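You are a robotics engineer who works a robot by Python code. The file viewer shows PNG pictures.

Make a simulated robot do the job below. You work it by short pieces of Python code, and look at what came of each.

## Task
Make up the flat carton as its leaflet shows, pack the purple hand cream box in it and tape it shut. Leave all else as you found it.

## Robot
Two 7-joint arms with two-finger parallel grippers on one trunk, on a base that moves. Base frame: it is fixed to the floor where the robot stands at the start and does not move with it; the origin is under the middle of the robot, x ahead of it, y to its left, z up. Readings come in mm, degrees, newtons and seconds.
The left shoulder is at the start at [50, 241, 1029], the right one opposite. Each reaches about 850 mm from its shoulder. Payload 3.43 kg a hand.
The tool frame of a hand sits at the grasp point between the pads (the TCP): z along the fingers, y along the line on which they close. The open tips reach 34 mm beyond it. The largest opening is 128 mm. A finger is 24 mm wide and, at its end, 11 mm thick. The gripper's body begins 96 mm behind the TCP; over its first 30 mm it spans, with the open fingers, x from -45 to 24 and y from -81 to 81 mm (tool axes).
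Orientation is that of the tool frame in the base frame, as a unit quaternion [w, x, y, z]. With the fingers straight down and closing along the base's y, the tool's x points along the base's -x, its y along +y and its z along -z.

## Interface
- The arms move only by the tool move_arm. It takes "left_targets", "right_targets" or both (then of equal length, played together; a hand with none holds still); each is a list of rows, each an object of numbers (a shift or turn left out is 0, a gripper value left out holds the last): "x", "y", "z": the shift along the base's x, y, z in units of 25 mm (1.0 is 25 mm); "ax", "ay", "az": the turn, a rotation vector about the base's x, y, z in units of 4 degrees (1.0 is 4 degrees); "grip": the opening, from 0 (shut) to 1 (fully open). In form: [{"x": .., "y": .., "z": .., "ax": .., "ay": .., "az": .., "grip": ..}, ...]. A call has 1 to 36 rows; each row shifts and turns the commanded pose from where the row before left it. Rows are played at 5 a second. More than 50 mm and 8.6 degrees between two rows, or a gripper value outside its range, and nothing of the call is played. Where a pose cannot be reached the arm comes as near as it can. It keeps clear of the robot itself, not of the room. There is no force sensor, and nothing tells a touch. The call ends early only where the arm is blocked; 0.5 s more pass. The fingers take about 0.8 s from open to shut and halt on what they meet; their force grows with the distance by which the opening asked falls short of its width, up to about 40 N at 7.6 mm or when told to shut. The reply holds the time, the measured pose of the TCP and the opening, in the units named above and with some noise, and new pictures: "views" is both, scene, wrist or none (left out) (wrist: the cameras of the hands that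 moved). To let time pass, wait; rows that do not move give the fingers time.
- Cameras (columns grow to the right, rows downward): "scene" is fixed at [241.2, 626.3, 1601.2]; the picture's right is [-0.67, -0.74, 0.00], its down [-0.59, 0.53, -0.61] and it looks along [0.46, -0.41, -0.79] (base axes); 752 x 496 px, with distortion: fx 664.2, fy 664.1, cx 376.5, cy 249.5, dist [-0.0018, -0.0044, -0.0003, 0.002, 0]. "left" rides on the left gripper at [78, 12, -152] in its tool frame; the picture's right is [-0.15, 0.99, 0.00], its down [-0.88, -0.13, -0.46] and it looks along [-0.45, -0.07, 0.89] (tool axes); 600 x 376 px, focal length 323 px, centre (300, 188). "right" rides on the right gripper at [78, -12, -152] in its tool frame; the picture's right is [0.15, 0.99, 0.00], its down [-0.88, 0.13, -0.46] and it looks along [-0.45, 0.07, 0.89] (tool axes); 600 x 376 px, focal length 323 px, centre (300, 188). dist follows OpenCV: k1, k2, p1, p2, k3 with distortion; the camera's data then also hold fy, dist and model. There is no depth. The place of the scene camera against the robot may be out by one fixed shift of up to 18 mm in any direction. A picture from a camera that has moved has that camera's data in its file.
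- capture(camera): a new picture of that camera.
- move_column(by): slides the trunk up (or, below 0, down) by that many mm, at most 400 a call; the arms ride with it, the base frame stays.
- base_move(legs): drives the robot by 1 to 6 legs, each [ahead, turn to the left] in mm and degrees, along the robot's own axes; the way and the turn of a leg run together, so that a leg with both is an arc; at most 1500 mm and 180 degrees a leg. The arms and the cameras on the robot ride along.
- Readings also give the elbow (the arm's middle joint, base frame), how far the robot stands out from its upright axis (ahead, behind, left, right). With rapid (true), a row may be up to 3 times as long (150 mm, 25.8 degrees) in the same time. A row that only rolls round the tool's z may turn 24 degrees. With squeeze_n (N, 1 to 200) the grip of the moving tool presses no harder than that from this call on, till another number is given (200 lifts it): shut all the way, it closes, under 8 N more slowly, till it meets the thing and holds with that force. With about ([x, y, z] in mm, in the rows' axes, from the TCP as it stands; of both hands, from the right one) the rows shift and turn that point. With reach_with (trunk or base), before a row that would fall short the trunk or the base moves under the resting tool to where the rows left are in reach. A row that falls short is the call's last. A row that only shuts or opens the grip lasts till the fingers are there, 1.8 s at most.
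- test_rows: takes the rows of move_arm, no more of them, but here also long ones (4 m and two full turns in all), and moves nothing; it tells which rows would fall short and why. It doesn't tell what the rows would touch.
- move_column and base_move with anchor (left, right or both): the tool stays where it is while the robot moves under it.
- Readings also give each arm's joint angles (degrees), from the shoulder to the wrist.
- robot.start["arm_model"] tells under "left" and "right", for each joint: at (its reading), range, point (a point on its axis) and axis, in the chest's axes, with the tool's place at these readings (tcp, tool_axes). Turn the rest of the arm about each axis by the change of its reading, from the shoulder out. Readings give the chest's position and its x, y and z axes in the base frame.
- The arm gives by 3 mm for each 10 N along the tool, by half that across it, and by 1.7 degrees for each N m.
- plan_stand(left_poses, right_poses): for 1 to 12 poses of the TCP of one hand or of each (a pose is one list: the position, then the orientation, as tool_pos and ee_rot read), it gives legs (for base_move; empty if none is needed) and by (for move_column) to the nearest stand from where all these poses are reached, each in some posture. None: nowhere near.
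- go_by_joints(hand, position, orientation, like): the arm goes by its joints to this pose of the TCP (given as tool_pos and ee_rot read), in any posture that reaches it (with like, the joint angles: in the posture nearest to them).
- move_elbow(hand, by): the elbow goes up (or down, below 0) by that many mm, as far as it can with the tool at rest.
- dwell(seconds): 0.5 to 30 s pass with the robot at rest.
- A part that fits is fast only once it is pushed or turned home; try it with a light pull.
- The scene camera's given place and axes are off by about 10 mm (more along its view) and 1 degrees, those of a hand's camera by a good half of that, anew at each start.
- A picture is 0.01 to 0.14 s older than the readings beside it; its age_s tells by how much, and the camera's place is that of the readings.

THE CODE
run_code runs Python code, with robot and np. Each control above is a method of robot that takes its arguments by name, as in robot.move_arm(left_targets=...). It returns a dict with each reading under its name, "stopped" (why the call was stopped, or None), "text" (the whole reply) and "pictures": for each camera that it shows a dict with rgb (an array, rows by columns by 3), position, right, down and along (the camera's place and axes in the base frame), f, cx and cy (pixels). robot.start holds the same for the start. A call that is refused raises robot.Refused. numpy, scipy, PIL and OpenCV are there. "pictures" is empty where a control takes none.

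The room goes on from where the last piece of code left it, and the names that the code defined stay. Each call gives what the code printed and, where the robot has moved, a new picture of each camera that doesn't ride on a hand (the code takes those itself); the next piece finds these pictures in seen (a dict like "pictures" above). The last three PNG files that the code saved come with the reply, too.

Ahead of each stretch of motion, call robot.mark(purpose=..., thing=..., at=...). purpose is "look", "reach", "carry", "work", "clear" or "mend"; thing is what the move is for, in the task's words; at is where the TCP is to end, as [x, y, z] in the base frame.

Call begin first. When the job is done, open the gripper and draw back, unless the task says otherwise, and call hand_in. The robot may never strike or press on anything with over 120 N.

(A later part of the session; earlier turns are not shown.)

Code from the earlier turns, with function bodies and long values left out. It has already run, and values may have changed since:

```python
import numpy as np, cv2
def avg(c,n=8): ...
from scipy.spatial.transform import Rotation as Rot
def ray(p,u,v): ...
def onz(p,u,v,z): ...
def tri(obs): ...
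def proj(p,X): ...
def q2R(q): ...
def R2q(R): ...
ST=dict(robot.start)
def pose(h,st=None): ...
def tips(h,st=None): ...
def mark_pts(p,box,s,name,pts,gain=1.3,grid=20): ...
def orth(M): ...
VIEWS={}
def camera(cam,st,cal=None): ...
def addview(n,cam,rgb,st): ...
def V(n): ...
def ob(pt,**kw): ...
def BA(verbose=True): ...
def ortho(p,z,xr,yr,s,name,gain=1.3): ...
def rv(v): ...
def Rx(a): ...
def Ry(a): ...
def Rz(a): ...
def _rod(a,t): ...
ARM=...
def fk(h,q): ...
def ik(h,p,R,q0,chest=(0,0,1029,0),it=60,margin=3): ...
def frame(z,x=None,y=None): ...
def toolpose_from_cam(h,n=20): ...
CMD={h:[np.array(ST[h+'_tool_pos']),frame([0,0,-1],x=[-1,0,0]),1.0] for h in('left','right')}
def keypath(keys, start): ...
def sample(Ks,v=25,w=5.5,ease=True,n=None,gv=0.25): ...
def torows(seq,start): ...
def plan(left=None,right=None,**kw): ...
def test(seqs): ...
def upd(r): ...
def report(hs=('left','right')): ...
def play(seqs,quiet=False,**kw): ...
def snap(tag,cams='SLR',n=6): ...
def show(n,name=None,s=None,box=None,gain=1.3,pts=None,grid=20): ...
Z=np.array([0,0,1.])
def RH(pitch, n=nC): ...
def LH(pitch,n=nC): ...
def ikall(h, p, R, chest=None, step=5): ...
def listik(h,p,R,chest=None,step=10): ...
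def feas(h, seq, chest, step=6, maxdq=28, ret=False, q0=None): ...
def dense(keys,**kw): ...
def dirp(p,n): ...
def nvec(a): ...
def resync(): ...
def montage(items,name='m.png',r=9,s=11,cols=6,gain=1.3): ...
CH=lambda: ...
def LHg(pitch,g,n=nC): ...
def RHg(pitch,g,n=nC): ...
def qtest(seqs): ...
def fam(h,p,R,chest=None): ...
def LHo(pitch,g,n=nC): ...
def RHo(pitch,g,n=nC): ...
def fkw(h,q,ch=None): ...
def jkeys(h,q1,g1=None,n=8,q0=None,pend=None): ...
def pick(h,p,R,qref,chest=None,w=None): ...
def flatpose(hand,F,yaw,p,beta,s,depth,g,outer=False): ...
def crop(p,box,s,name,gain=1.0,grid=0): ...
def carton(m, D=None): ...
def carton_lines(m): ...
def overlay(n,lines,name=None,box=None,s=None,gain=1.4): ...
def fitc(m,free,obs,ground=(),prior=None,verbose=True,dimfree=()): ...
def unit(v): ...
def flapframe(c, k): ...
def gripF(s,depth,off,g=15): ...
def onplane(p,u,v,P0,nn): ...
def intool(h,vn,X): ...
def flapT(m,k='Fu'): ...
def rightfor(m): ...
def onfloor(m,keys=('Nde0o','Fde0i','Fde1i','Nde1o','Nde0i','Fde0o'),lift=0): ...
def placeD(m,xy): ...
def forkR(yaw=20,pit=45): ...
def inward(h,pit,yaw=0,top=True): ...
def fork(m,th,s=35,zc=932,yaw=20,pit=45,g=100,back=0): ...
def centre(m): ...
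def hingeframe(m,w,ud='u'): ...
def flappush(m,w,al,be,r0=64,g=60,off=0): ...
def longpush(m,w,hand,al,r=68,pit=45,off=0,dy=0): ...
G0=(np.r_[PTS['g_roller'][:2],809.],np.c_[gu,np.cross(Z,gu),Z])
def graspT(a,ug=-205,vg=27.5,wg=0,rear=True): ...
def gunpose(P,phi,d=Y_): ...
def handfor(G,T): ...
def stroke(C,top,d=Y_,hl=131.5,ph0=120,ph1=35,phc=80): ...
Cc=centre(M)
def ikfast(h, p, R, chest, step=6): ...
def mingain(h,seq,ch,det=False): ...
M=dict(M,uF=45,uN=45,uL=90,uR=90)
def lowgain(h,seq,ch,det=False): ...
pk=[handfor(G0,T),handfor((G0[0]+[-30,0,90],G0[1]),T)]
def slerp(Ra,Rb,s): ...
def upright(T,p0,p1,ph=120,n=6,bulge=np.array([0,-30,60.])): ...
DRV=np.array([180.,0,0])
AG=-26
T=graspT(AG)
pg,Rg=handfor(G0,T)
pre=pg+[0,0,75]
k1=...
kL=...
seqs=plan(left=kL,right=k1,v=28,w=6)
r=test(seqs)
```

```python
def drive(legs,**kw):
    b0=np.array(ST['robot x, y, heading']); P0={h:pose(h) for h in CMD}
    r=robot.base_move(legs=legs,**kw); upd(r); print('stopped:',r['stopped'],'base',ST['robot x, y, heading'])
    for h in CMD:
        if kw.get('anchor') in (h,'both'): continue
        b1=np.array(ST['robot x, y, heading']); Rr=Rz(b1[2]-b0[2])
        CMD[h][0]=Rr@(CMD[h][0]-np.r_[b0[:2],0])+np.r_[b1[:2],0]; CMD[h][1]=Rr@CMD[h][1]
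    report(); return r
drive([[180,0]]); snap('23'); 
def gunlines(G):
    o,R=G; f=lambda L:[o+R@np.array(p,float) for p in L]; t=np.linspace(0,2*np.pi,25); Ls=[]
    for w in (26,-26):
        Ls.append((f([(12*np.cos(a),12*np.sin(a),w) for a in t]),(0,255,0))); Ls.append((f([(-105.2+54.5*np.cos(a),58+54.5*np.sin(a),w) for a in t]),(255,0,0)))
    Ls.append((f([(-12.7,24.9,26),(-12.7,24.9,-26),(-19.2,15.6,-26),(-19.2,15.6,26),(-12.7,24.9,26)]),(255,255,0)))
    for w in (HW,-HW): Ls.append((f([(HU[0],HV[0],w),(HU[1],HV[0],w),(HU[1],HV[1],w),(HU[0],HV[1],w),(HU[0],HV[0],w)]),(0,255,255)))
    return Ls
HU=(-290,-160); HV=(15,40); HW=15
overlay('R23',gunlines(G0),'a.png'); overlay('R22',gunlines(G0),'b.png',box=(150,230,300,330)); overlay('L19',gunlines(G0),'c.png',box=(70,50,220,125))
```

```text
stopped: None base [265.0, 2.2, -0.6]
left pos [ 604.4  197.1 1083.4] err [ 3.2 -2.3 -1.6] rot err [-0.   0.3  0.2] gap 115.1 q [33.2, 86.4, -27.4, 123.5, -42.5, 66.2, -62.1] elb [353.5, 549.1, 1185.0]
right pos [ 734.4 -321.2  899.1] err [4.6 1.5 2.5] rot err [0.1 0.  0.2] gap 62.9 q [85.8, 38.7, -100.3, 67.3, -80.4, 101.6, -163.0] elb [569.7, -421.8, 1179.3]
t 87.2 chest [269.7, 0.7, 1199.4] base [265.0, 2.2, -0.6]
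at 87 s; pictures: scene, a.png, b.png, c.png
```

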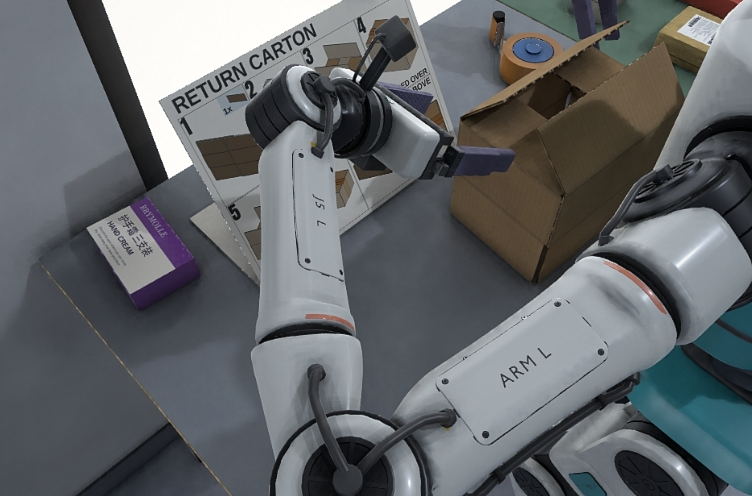

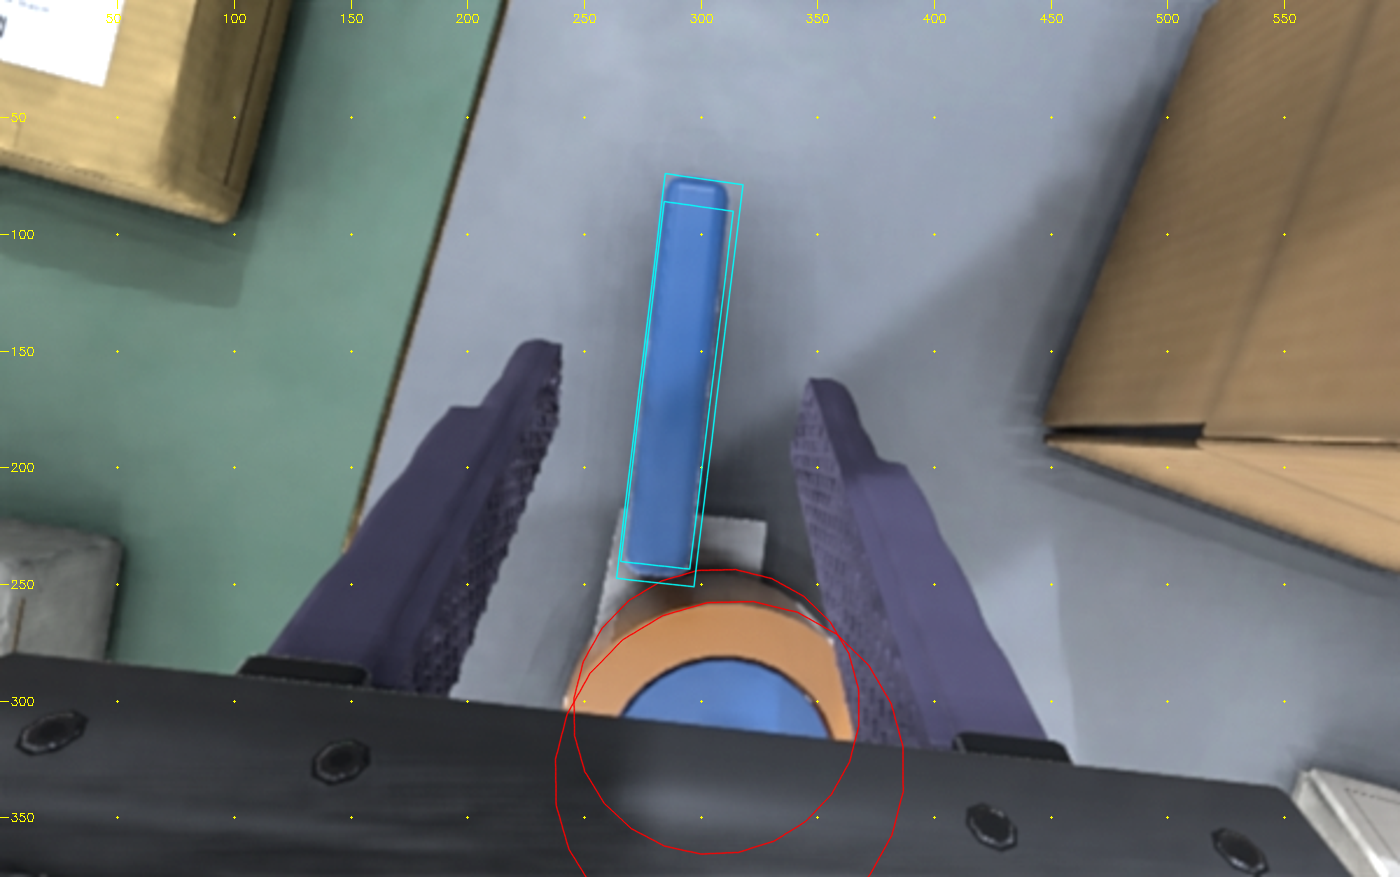

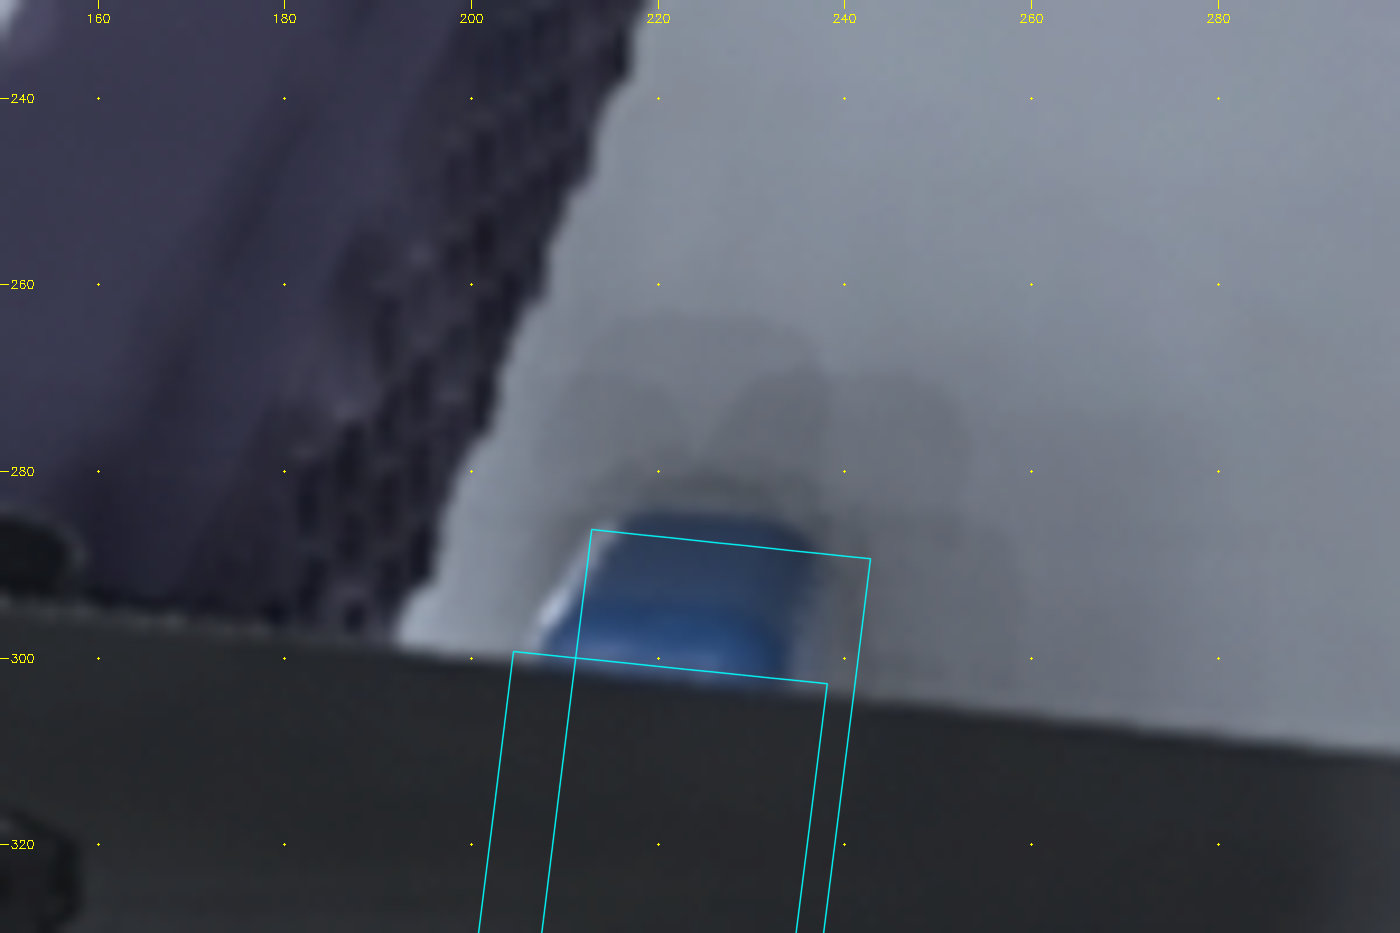

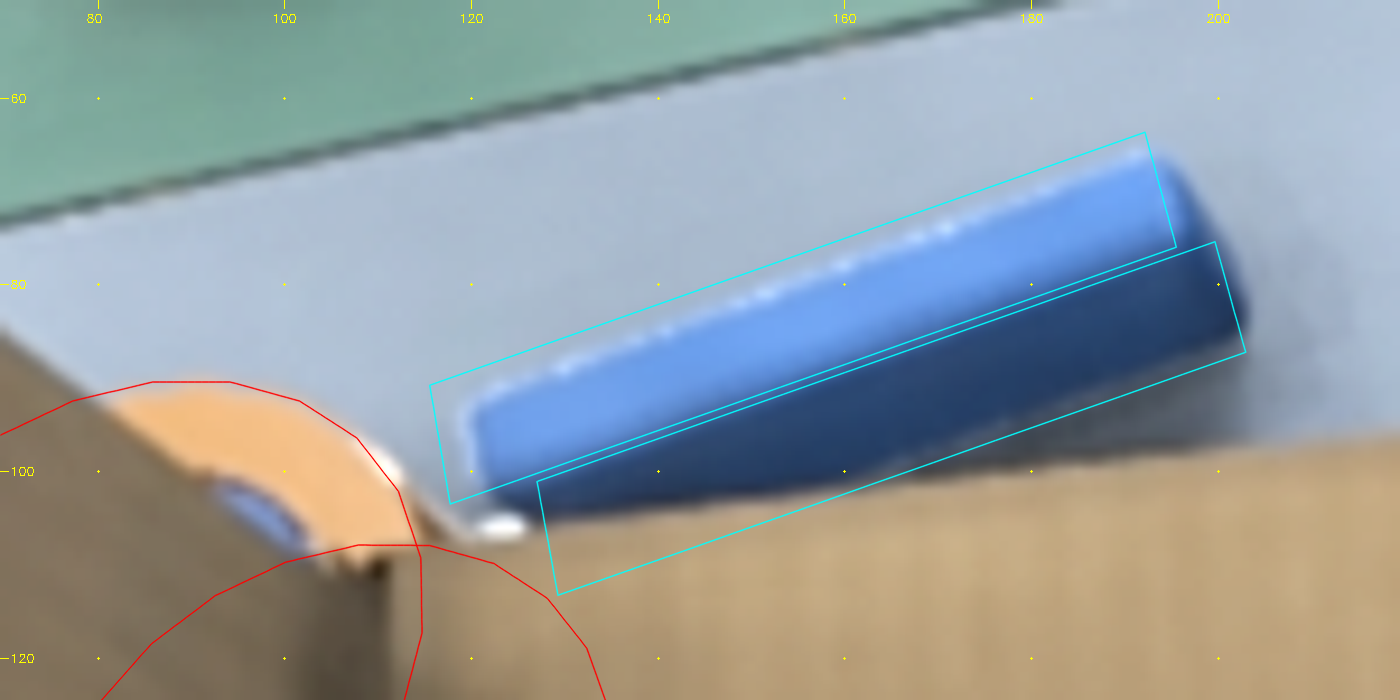

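```python
def resync2():
    for h in('left','right'):
        p,R=pose(h); pc,Rc,_,_=toolpose_from_cam(h,1); CMD[h][0]=(p+pc)/2; CMD[h][1]=orth(R+Rc)
resync2()
HU=(-290,-164); HV=(16,36.5)
T=graspT(AG,ug=-202,vg=26.2); pg,Rg=handfor(G0,T); Rg=Rz(0.5)@Rg
robot.mark(purpose='reach',thing='tape gun',at=list(pg))
seqs=plan(right=[(pg+[0,0,30],Rg,0.38),(pg,Rg,0.36)],v=14); r=test(seqs)
play(seqs,quiet=True); play(plan(right=[(None,None,0)],gv=1)); snap('24'); overlay('R24',gunlines(G0),'a.png')
p,R=pose('right',VIEWS['R24']['st']); TG=(G0[1].T@(p-G0[0]),G0[1].T@R); print(TG[0])
```

```text
TEST 8 rows: every row is in reach
right pos [ 743.3 -320.6  821.4] err [ 2.   1.  -0.2] rot err [-0.1 -0.1  0.2] gap 21.7 q [78.0, 33.3, -101.6, 57.6, -83.5, 94.7, -168.1] elb [580.5, -397.1, 1138.8]
t 90.1 chest [269.9, 0.8, 1199.4] base [265.5, 2.2, -0.6]
[-194.5   27.    14.6]
at 90 s; pictures: scene, a.png
```

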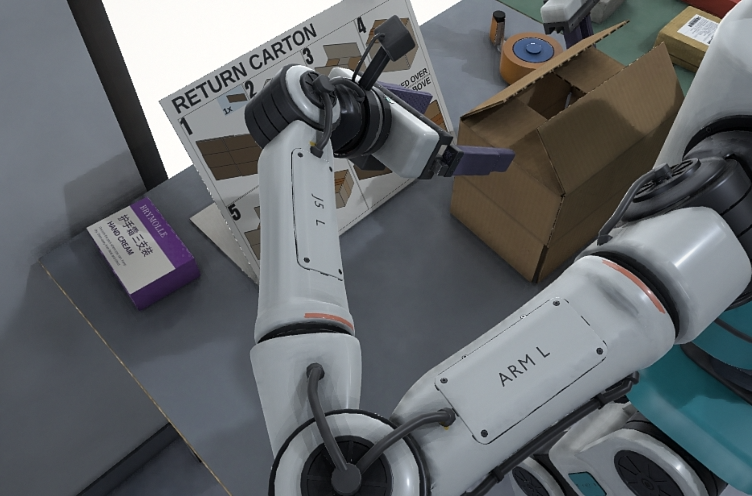

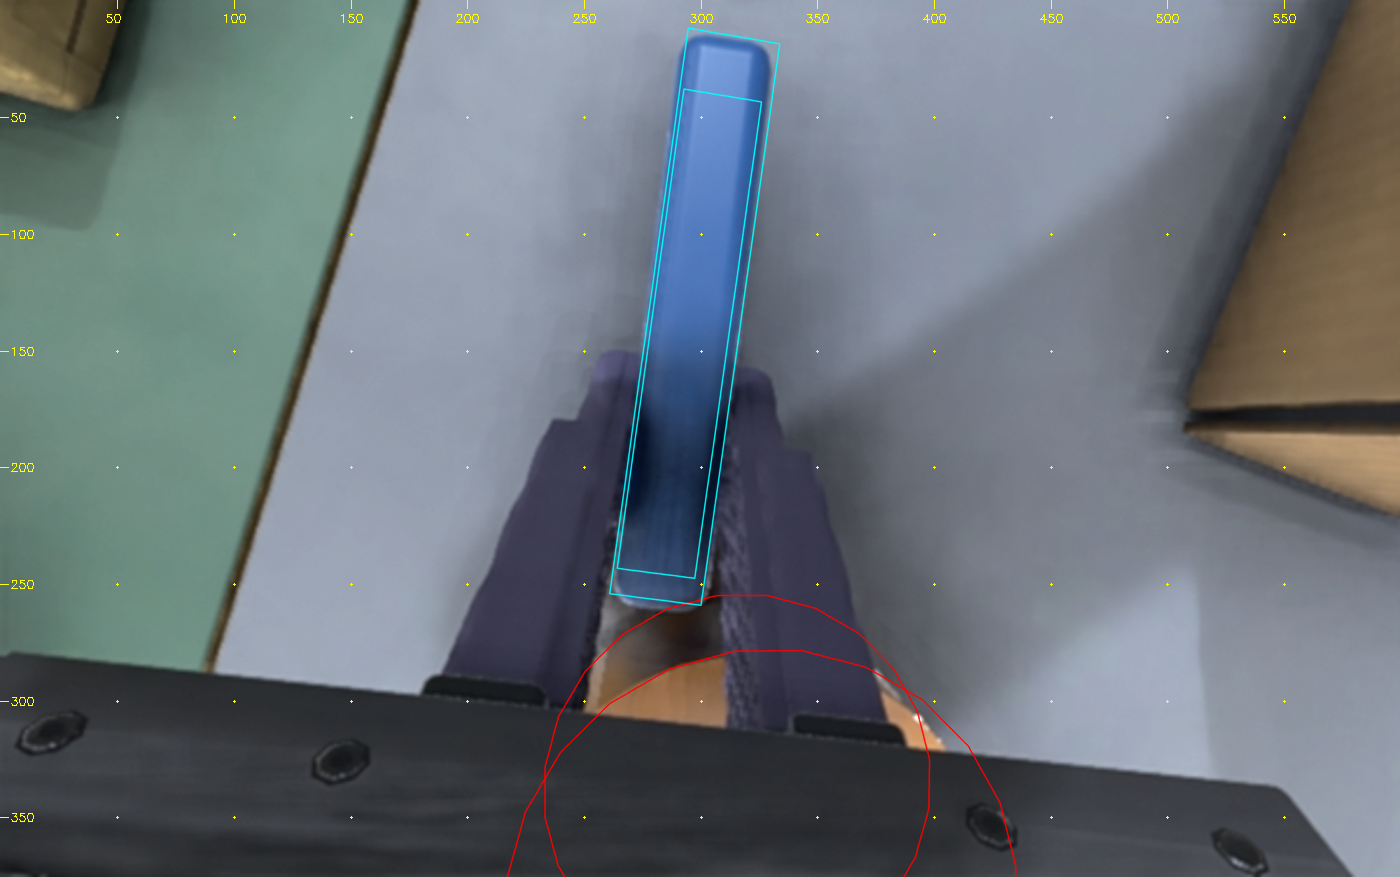

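```python
import inspect
np.set_printoptions(precision=2,suppress=True)
print(ARM['right']['rg'].T, ARM['left']['rg'].T)
print(TG)
```

```text
[[ -66.  -23. -147.    2. -164. -115. -172.]
 [ 170.  147.  147.  144.  164.  115.  172.]] [[ -66.  -23. -147.    2. -164. -115. -172.]
 [ 170.  147.  147.  144.  164.  115.  172.]]
(array([-194.47,   27.01,   14.55]), array([[-0.9 , -0.01, -0.44],
       [-0.01,  1.  , -0.01],
       [ 0.44, -0.  , -0.9 ]]))
at 90 s; pictures: none, as the robot has not moved
```

```python
snap('25')
overlay('S25',carton_lines(M)+gunlines(G0),'a.png')
overlay('R25',gunlines(G0),'b.png')
overlay('L25',carton_lines(M)+gunlines(G0),'c.png')
```

```text
at 90 s; pictures: a.png, b.png, c.png
```

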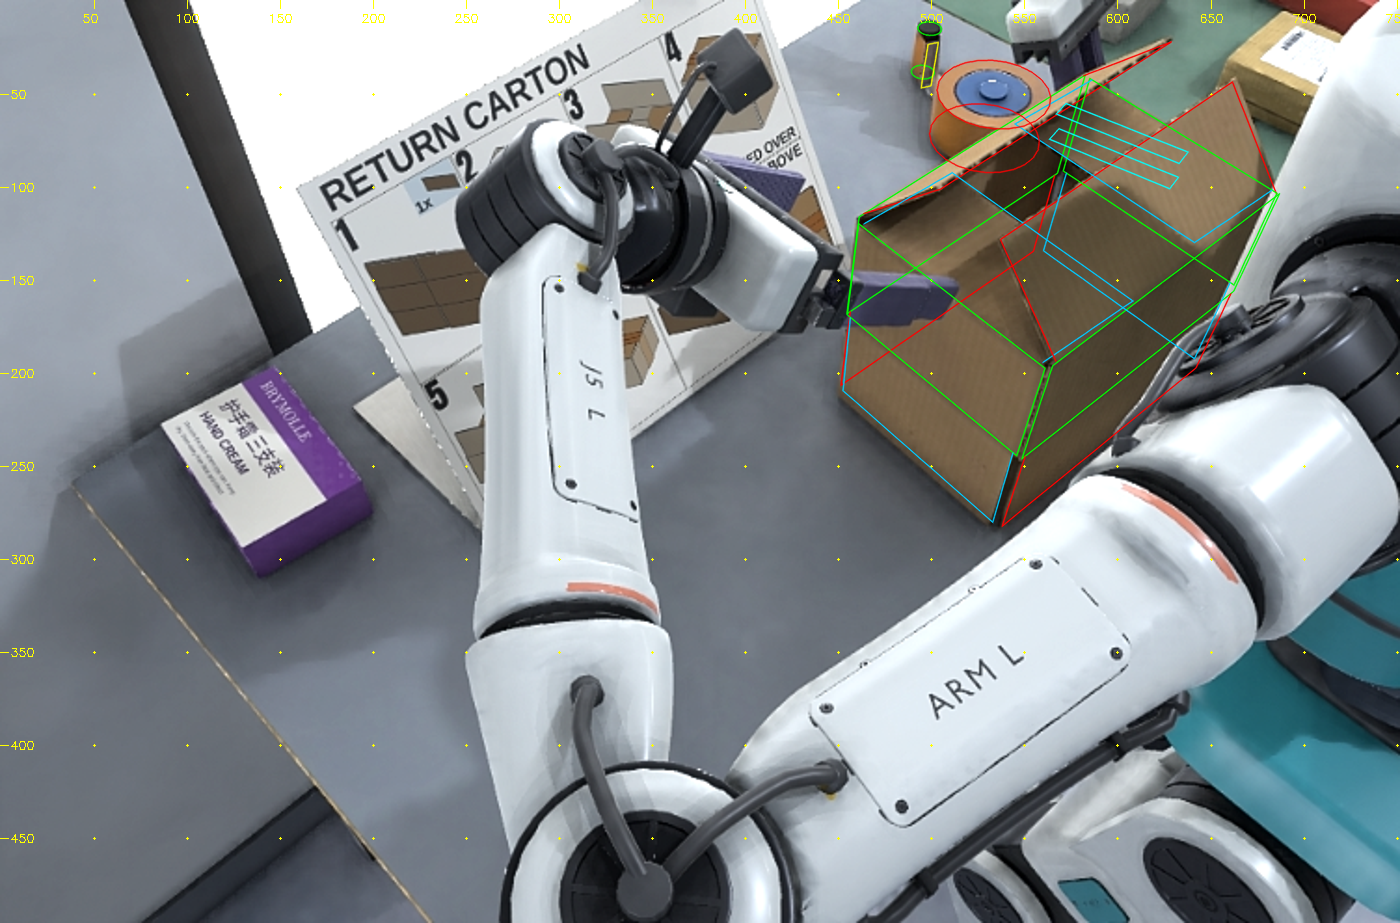

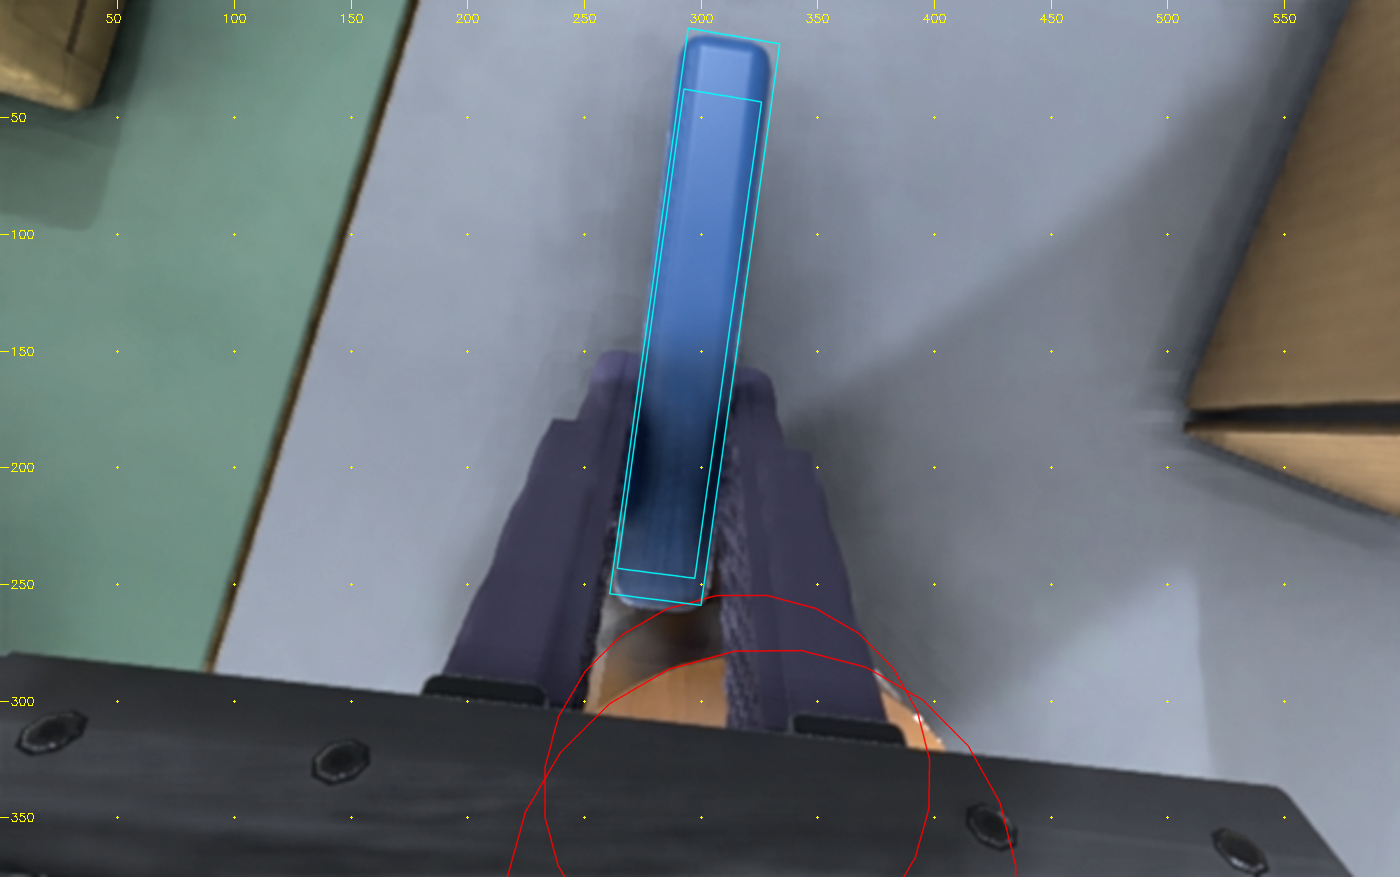

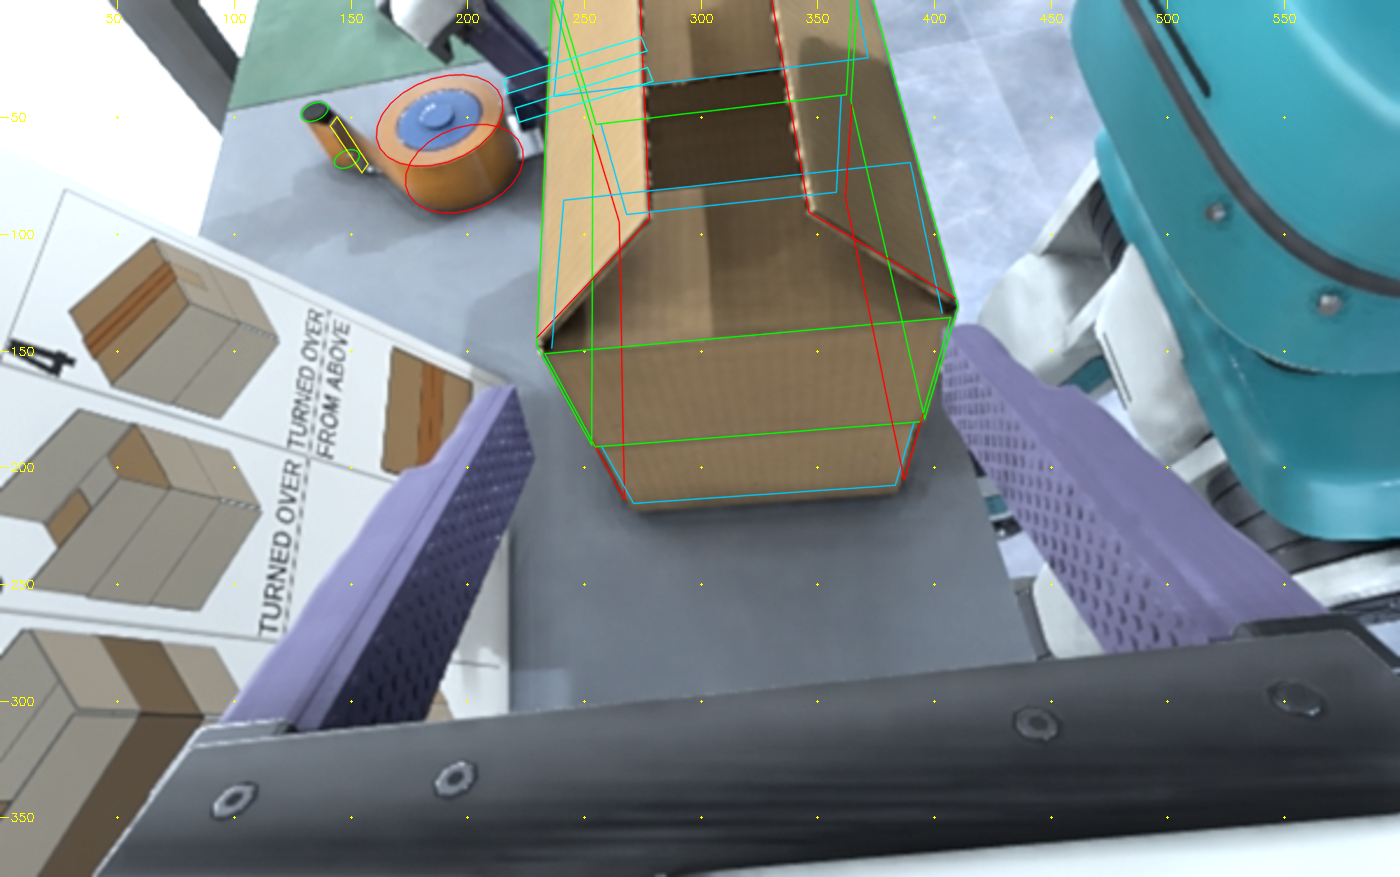

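```python
def dense(K,n=3):
    out=[K[0]]
    for a,b in zip(K[:-1],K[1:]):
        for i in range(1,n+1):
            s=i/n; out.append((a[0]+(b[0]-a[0])*s,slerp(a[1],b[1],s)))
    return out
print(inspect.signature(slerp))
SK=dense(stroke(Cc,973,ph0=120,ph1=40,phc=80),2)
HK=[handfor(G,TG) for G in SK]
for p,R in HK[::2]: print(p,R[:,2],'wrist',p-236*R[:,2])
res=[]
for bx in (20,50,80,110):
    for by in (0,):
        for hd in (0,5,10,15):
            row=[]
            for cz in (1140,1170,1200,1228):
                row.append(feas('right',HK,np.array([bx,by,cz,hd])))
            print(bx,hd,row)
```

```text
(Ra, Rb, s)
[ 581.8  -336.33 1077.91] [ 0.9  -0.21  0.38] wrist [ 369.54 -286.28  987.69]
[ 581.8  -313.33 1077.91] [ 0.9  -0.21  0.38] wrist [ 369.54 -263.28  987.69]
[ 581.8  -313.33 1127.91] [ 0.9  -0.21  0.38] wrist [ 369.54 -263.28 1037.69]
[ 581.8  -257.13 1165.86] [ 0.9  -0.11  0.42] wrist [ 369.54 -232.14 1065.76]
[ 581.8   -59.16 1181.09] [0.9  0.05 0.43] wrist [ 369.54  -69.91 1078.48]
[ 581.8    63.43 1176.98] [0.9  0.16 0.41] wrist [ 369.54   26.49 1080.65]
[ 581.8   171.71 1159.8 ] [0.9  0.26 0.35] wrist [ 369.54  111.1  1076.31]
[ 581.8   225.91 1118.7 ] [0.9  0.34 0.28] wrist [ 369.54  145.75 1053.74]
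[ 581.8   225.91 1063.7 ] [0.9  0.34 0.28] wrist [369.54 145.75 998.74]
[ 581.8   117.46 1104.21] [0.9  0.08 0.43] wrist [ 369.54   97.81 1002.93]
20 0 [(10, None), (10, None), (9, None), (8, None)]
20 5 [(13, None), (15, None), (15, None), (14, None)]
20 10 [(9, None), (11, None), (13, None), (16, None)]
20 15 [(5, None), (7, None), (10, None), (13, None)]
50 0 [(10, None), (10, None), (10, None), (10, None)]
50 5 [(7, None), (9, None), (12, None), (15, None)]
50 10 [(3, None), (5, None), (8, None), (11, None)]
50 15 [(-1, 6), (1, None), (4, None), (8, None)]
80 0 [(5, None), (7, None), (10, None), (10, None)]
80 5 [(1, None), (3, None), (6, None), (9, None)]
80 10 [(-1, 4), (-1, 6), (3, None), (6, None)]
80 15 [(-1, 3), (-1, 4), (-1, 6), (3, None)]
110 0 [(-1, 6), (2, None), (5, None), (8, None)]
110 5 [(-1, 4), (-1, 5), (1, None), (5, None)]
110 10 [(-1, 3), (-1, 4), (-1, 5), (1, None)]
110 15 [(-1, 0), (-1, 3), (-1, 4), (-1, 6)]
at 90 s; pictures: none, as the robot has not moved
```

```python
ch=np.array([30,0,1199.4,5])
o=feas('right',HK,ch,ret=True)
for x in o[::2]: print(x[0],np.round(x[1]),np.round(x[2]),round(x[3]))
print(ST.keys())
print({k:v for k,v in ST.items() if 'out' in k or 'stand' in k})
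```

```text
84 [ 18.  65. -50. 119. -65. -73. -36.] [ 180. -506. 1067.] 25
84 [ 26.  64. -60. 119. -63. -78. -38.] [ 200. -499. 1067.] 25
84 [ 31.  68. -59. 126. -56. -77. -43.] [ 203. -508. 1090.] 18
84 [ 47.  65. -71. 129. -54. -78. -62.] [ 236. -499. 1103.] 15
66 [  53.   32.  -75.  120.  -55.  -80. -102.] [ 333. -366. 1039.] 24
66 [  59.   15.  -82.  107.  -52.  -81. -118.] [ 369. -272. 1047.] 34
66 [  62.   -1.  -85.   91.  -48.  -77. -130.] [ 373. -189. 1056.] 22
66 [  61.   -7.  -87.   81.  -45.  -72. -140.] [ 363. -155. 1053.] 16
66 [  57.   -8.  -91.   75.  -51.  -71. -133.] [ 350. -152. 1033.] 15
24 [  29.   -6.  -59.   87.  -88.  -59. -106.] [ 254. -172.  937.] 17
dict_keys(['stopped', 'text', 'time', 'left_tool_pos', 'left_ee_rot', 'left_finger_gap', 'left_joint angles', 'left_elbow', 'right_tool_pos', 'right_ee_rot', 'right_finger_gap', 'right_joint angles', 'right_elbow', 'trunk travel left (down, up)', 'robot x, y, heading', 'stands out', 'chest position', 'chest axes', 'pictures', 'arm_model', "left joints allow a turn about the tool's z of", "right joints allow a turn about the tool's z of"])
{'stands out': [631.0, 280.0, 614.0, 459.0], "left joints allow a turn about the tool's z of": [130.0, -230.0], "right joints allow a turn about the tool's z of": [340.0, 0.0]}
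at 90 s; pictures: none, as the robot has not moved
```

```python
q0=np.array(ST['right_joint angles']); print(q0,CH())
ch0=CH(); chf=np.array([30,0,1199.4,5])
def rel(p,R,cha,chb):
    # pose that stands to chest chb as (p,R) stands to cha
    Rr=Rz(chb[3]-cha[3]); return Rr@(p-cha[:3])+chb[:3],Rr@R
pS,RS=HK[0]; pS2,RS2=rel(pS+np.array([0,-30,30]),RS,chf,ch0); print(pS2,RS2)
p0=CMD['right'][0]+Z*110
K=[(p0,CMD['right'][1],None)]+upright(TG,p0,pS2,120,n=8)
print('end diff',np.degrees(Rot.from_matrix(K[-1][1]@RS2.T).as_rotvec()))
seq=dense([(k[0],k[1]) for k in K],3)
print(feas('right',seq,ch0,q0=None))
o=feas('right',seq,ch0,ret=True,q0=None)
if isinstance(o,list):
    for x,s in zip(o[::2],seq[::2]): print(x[0],np.round(x[1]),np.round(x[2]),round(x[3]),s[0])
listik('right',p0,CMD['right'][1])
```

```text
[  78.    33.3 -101.6   57.6  -83.5   94.7 -168.1] [ 269.9    0.8 1199.4   -0.6]
[ 783.31 -417.63 1107.91] [[-0.48 -0.08  0.87]
 [-0.4  -0.87 -0.3 ]
 [ 0.78 -0.49  0.38]]
end diff [0.  0.  5.6]
(18, None)
120 [ 103.   34. -126.   67.  118.  -94.   12.] [ 579. -402. 1246.] 21 [ 741.34 -321.64  931.58]
108 [ 103.   45. -115.   73.  114.  -93.   29.] [ 542. -451. 1243.] 22 [ 744.84 -337.29  961.58]
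96 [ 100.   57. -102.   80.  110.  -92.   45.] [ 499. -491. 1228.] 23 [ 748.33 -352.36  990.42]
78 [ 80.  66. -68.  87. 101. -93.  62.] [ 457. -518. 1181.] 22 [ 751.83 -366.85 1018.09]
66 [ 52.  70. -32.  95.  96. -90.  75.] [ 418. -529. 1140.] 25 [ 755.33 -379.19 1041.46]
66 [ 25.  74.  -6. 102.  98. -76.  86.] [ 369. -539. 1130.] 39 [ 758.83 -390.11 1062.01]
72 [-15.  77.  28. 109. 101. -56.  97.] [ 316. -545. 1137.] 35 [ 762.33 -399.64 1079.75]
60 [-16.  63.  34. 115.  92. -50. 109.] [ 293. -521. 1068.] 29 [ 765.82 -406.11 1091.4 ]
54 [-18.  52.  34. 119.  84. -38. 122.] [ 274. -493. 1023.] 25 [ 769.32 -411.18 1100.23]
48 [-17.  43.  30. 123.  72. -26. 138.] [ 265. -458.  983.] 21 [ 772.82 -414.85 1106.26]
30 [-10.  25.  28. 123.  65. -24. 144.] [ 284. -381.  924.] 21 [ 776.32 -416.36 1107.97]
12 [ -5.   9.  28. 122.  64. -21. 147.] [ 310. -300.  895.] 22 [ 779.82 -417.29 1108.53]
0 [ -1.  -1.  26. 121.  64. -14. 154.] [ 328. -246.  889.] 18 [ 783.31 -417.63 1107.91]
-140 [ 110.  -15.  143.   67. -150.  -79.  -37.] [ 609. -176. 1286.] 4
-140 [110. -15. 143.  67.  30.  79. 143.] [ 609. -176. 1286.] 4
-130 [ 106.  -19.  133.   67. -141.  -82.  -41.] [ 609. -157. 1268.] 4
-130 [106. -19. 133.  67.  39.  82. 139.] [ 609. -157. 1268.] 4
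-120 [ 101.  -22.  123.   67. -132.  -86.  -45.] [ 608. -142. 1246.] 1
-120 [101. -22. 123.  67.  48.  86. 135.] [ 608. -142. 1246.] 1
90 [  84.   39.  -89.   67.   94. -110.   17.] [ 569. -421. 1171.] 5
90 [  84.   39.  -89.   67.  -86.  110. -163.] [ 569. -421. 1171.] 5
100 [  90.   38. -102.   67.  102. -104.   16.] [ 572. -419. 1197.] 11
100 [  90.   38. -102.   67.  -78.  104. -164.] [ 572. -419. 1197.] 8
110 [  97.   36. -114.   67.  110.  -99.   14.] [ 575. -413. 1222.] 16
110 [  97.   36. -114.   67.  -70.   99. -166.] [ 575. -413. 1222.] 6
120 [ 103.   34. -126.   67.  118.  -94.   12.] [ 579. -402. 1246.] 21
120 [ 103.   34. -126.   67.  -62.   94. -168.] [ 579. -402. 1246.] 4
130 [ 107.   30. -137.   67.  126.  -89.    9.] [ 583. -387. 1268.] 10
130 [ 107.   30. -137.   67.  -54.   89. -171.] [ 583. -387. 1268.] 1
at 90 s; pictures: none, as the robot has not moved
```

```python
def gunfrom(p,R,T=None):
    T=T or TG; Rg_=R@T[1].T; return p-Rg_@T[0],Rg_
for sw,q,E,mg in ikall('right',pS2,RS2,ch0,12):
    if -40<sw<130 and q[1]>-23: print(sw,np.round(q),np.round(E),round(mg))
qa=pick('right',p0,CMD['right'][1],q0)[1]; print(qa)
qb=pick('right',pS2,RS2,np.array([18,65,-50,119,-65,-73,-36.]))[1]; print(qb)
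for s in np.linspace(0,1,11):
    p,R,E=fkw('right',qa+(qb-qa)*s); G=gunfrom(p,R); print(round(s,1),p,'roller',G[0],'roll',G[0]+G[1]@[-105,58,0],'butt',G[0]+G[1]@[-290,26,0])
```

```text
-24 [  8. -19.  36. 121.  67. -25. 133.] [ 376. -152.  907.] 4
-24 [   8.  -19.   36.  121. -113.   25.  -47.] [ 376. -152.  907.] 4
-12 [  2. -10.  28. 121.  60. -15. 147.] [ 349. -196.  894.] 13
-12 [   2.  -10.   28.  121. -120.   15.  -33.] [ 349. -196.  894.] 13
0 [  -2.   -1.   22.  121.   25.   -7. -172.] [ 326. -244.  889.] 0
0 [  -2.   -1.   22.  121. -155.    7.    8.] [ 326. -244.  889.] 9
12 [ -5.   9.  16. 121. -45. -10. -96.] [ 308. -295.  894.] 23
12 [ -5.   9.  16. 121. 135.  10.  84.] [ 308. -295.  894.] 23
24 [ -8.  19.  10. 121. -64. -18. -70.] [ 297. -345.  907.] 23
24 [ -8.  19.  10. 121. 116.  18. 110.] [ 297. -345.  907.] 23
36 [ -9.  29.   5. 121. -68. -28. -59.] [ 293. -393.  930.] 23
36 [ -9.  29.   5. 121. 112.  28. 121.] [ 293. -393.  930.] 23
48 [ -9.  40.  -1. 121. -69. -38. -52.] [ 296. -438.  960.] 23
48 [ -9.  40.  -1. 121. 111.  38. 128.] [ 296. -438.  960.] 23
60 [ -8.  50.  -9. 121. -67. -48. -46.] [ 306. -476.  996.] 23
60 [ -8.  50.  -9. 121. 113.  48. 134.] [ 306. -476.  996.] 23
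72 [ -4.  60. -18. 121. -65. -58. -41.] [ 322. -506. 1037.] 23
72 [ -4.  60. -18. 121. 115.  58. 139.] [ 322. -506. 1037.] 23
84 [  6.  69. -34. 121. -62. -67. -35.] [ 344. -527. 1081.] 23
84 [  6.  69. -34. 121. 118.  67. 145.] [ 344. -527. 1081.] 23
96 [ 33.  76. -65. 121. -58. -76. -30.] [ 371. -538. 1126.] 23
96 [ 33.  76. -65. 121. 122.  76. 150.] [ 371. -538. 1126.] 22
108 [  76.   76. -114.  121.  -53.  -85.  -24.] [ 402. -538. 1170.] 23
108 [  76.   76. -114.  121.  127.   85.  156.] [ 402. -538. 1170.] 16
120 [ 103.   69. -146.  121.  -48.  -93.  -17.] [ 435. -528. 1211.] 1
120 [ 103.   69. -146.  121.  132.   93.  163.] [ 435. -528. 1211.] 1
[  89.72   38.18 -100.63   66.75  -78.87  105.04 -164.04]
[ 16.63  73.07 -46.41 121.24 -59.99 -71.74 -32.65]
0.0 [ 741.38 -321.7   931.58] roller [ 937.32 -309.59  916.67] roll [ 822.91 -273.55  917.01] butt [ 647.92 -341.58  917.16]
0.1 [ 759.86 -266.76  879.74] roller [ 952.39 -304.38  896.31] roll [ 851.61 -240.07  886.51] butt [ 668.8  -259.2   848.28]
0.2 [ 780.73 -214.49  856.39] roller [ 950.15 -311.92  880.17] roll [ 874.37 -219.02  876.08] butt [ 701.01 -173.78  819.98]
0.3 [ 804.79 -175.62  858.7 ] roller [ 932.14 -325.72  862.47] roll [ 889.99 -214.6   878.71] butt [ 745.68 -104.29  831.2 ]
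0.4 [ 830.27 -157.69  880.86] roller [ 902.94 -336.65  842.74] roll [ 897.29 -225.76  888.13] butt [798.65 -66.63 874.12]
0.5 [ 853.12 -163.94  915.95] roller [ 869.86 -337.93  825.33] roll [ 895.99 -248.23  900.57] butt [850.9  -69.61 936.8 ]
0.6 [ 868.25 -193.16  957.47] roller [ 840.87 -328.31  816.94] roll [ 887.   -276.99  915.06] butt [ 891.02 -113.06 1006.5 ]
0.7 [ 870.88 -240.48 1000.27] roller [ 821.68 -312.29  823.69] roll [ 871.97 -308.19  932.51] butt [ 908.7  -188.56 1072.47]
0.8 [ 857.86 -298.76 1040.86] roller [ 813.38 -297.65  849.08] roll [ 852.31 -339.73  954.45] butt [ 897.77 -282.31 1127.32]
0.9 [ 828.25 -360.19 1077.11] roller [ 811.92 -291.84  893.2 ] roll [ 828.46 -370.87  981.91] butt [ 857.71 -379.09 1167.18]
1.0 [ 783.35 -417.66 1107.86] roller [ 809.61 -299.03  952.95] roll [ 799.58 -401.27 1014.88] butt [ 793.25 -465.74 1191.09]
at 90 s; pictures: none, as the robot has not moved
```

```python
HK10=[handfor(G,TG) for G in stroke(Cc,973,ph0=120,ph1=40,phc=80)]
def trial(chf,dp=np.array([0,-30,30.]),bulge=np.array([0,-30,60.]),lift=110):
    pS2,RS2=rel(HK10[0][0]+dp,HK10[0][1],chf,ch0)
    p0=CMD['right'][0]+Z*lift
    K=[(p0,CMD['right'][1],0.)]+[(k[0],k[1],0.) for k in upright(TG,p0,pS2,120,n=8,bulge=bulge)]
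    K[-1]=(pS2,RS2,0.)
    K+=[(*rel(p,R,chf,ch0),0.) for p,R in HK10]
    r=robot.test_rows(right_targets=torows(K,CMD['right'])); print(chf,r['text'][:900]); return K
for c in ([30,0,1199.4,5],[50,0,1199.4,0],[20,0,1199.4,8]):
    trial(np.array(c,float))
```

```text
[  30.     0.  1199.4    5. ] every row is in reach
[  50.     0.  1199.4    0. ] every row is in reach
[  20.     0.  1199.4    8. ] every row is in reach
at 90 s; pictures: scene
```

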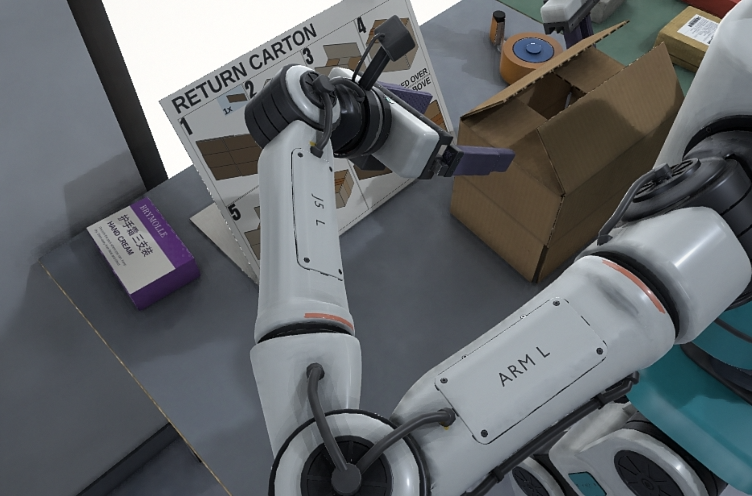

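```python
p0=CMD['right'][0]+Z*110
robot.mark(purpose='carry',thing='tape gun',at=[float(v) for v in p0])
play(plan(right=[(p0,None,None)],v=120))
snap('26')
Gn=gunfrom(*pose('right'))
overlay('S26',gunlines(Gn),'a.png',box=(440,0,680,140))
overlay('R26',gunlines(Gn),'b.png')
overlay('L26',gunlines(Gn),'c.png',box=(60,0,300,140))
```

```text
Traceback (most recent call last):
  File "code77", line 3, in <module>
    play(plan(right=[(p0,None,None)],v=120))
    ~~~~^^^^^^^^^^^^^^^^^^^^^^^^^^^^^^^^^^^^
  File "code9", line 62, in play
    r=robot.move_arm(**a,**kw); upd(r)
Refused: row 1 steps farther than a row can; nothing moved
at 90 s; pictures: scene
```

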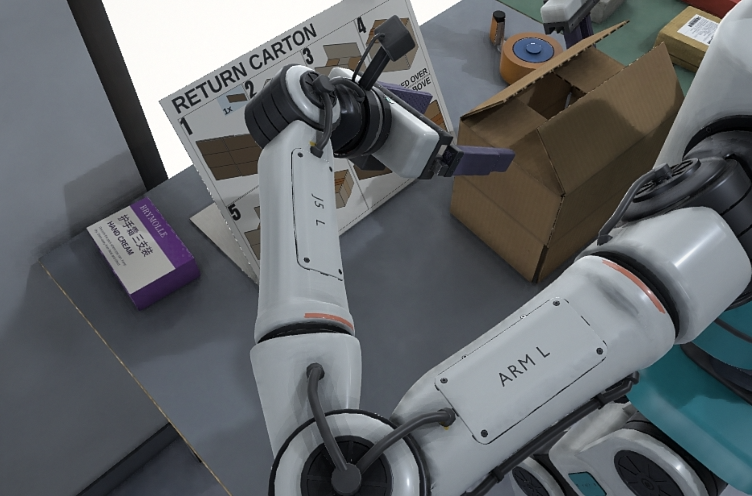

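```python
robot.mark(purpose='carry',thing='tape gun',at=[float(v) for v in p0])
play(plan(right=[(p0,None,None)],v=22))
snap('26')
Gn=gunfrom(*pose('right'))
overlay('S26',gunlines(Gn),'a.png',box=(440,0,680,140))
overlay('R26',gunlines(Gn),'b.png')
overlay('L26',gunlines(Gn),'c.png',box=(60,0,300,140))
```

```text
right pos [ 743.4 -322.2  930.3] err [ 2.06 -0.56 -1.28] rot err [0.05 0.4  0.12] gap 21.7 q [88.2, 38.1, -98.2, 66.1, -80.3, 106.2, -164.0] elb [572.3, -422.5, 1191.2]
t 92.0 chest [269.1, -0.9, 1200.7] base [265.5, 2.2, -0.6]
at 92 s; pictures: scene, a.png, b.png, c.png
```

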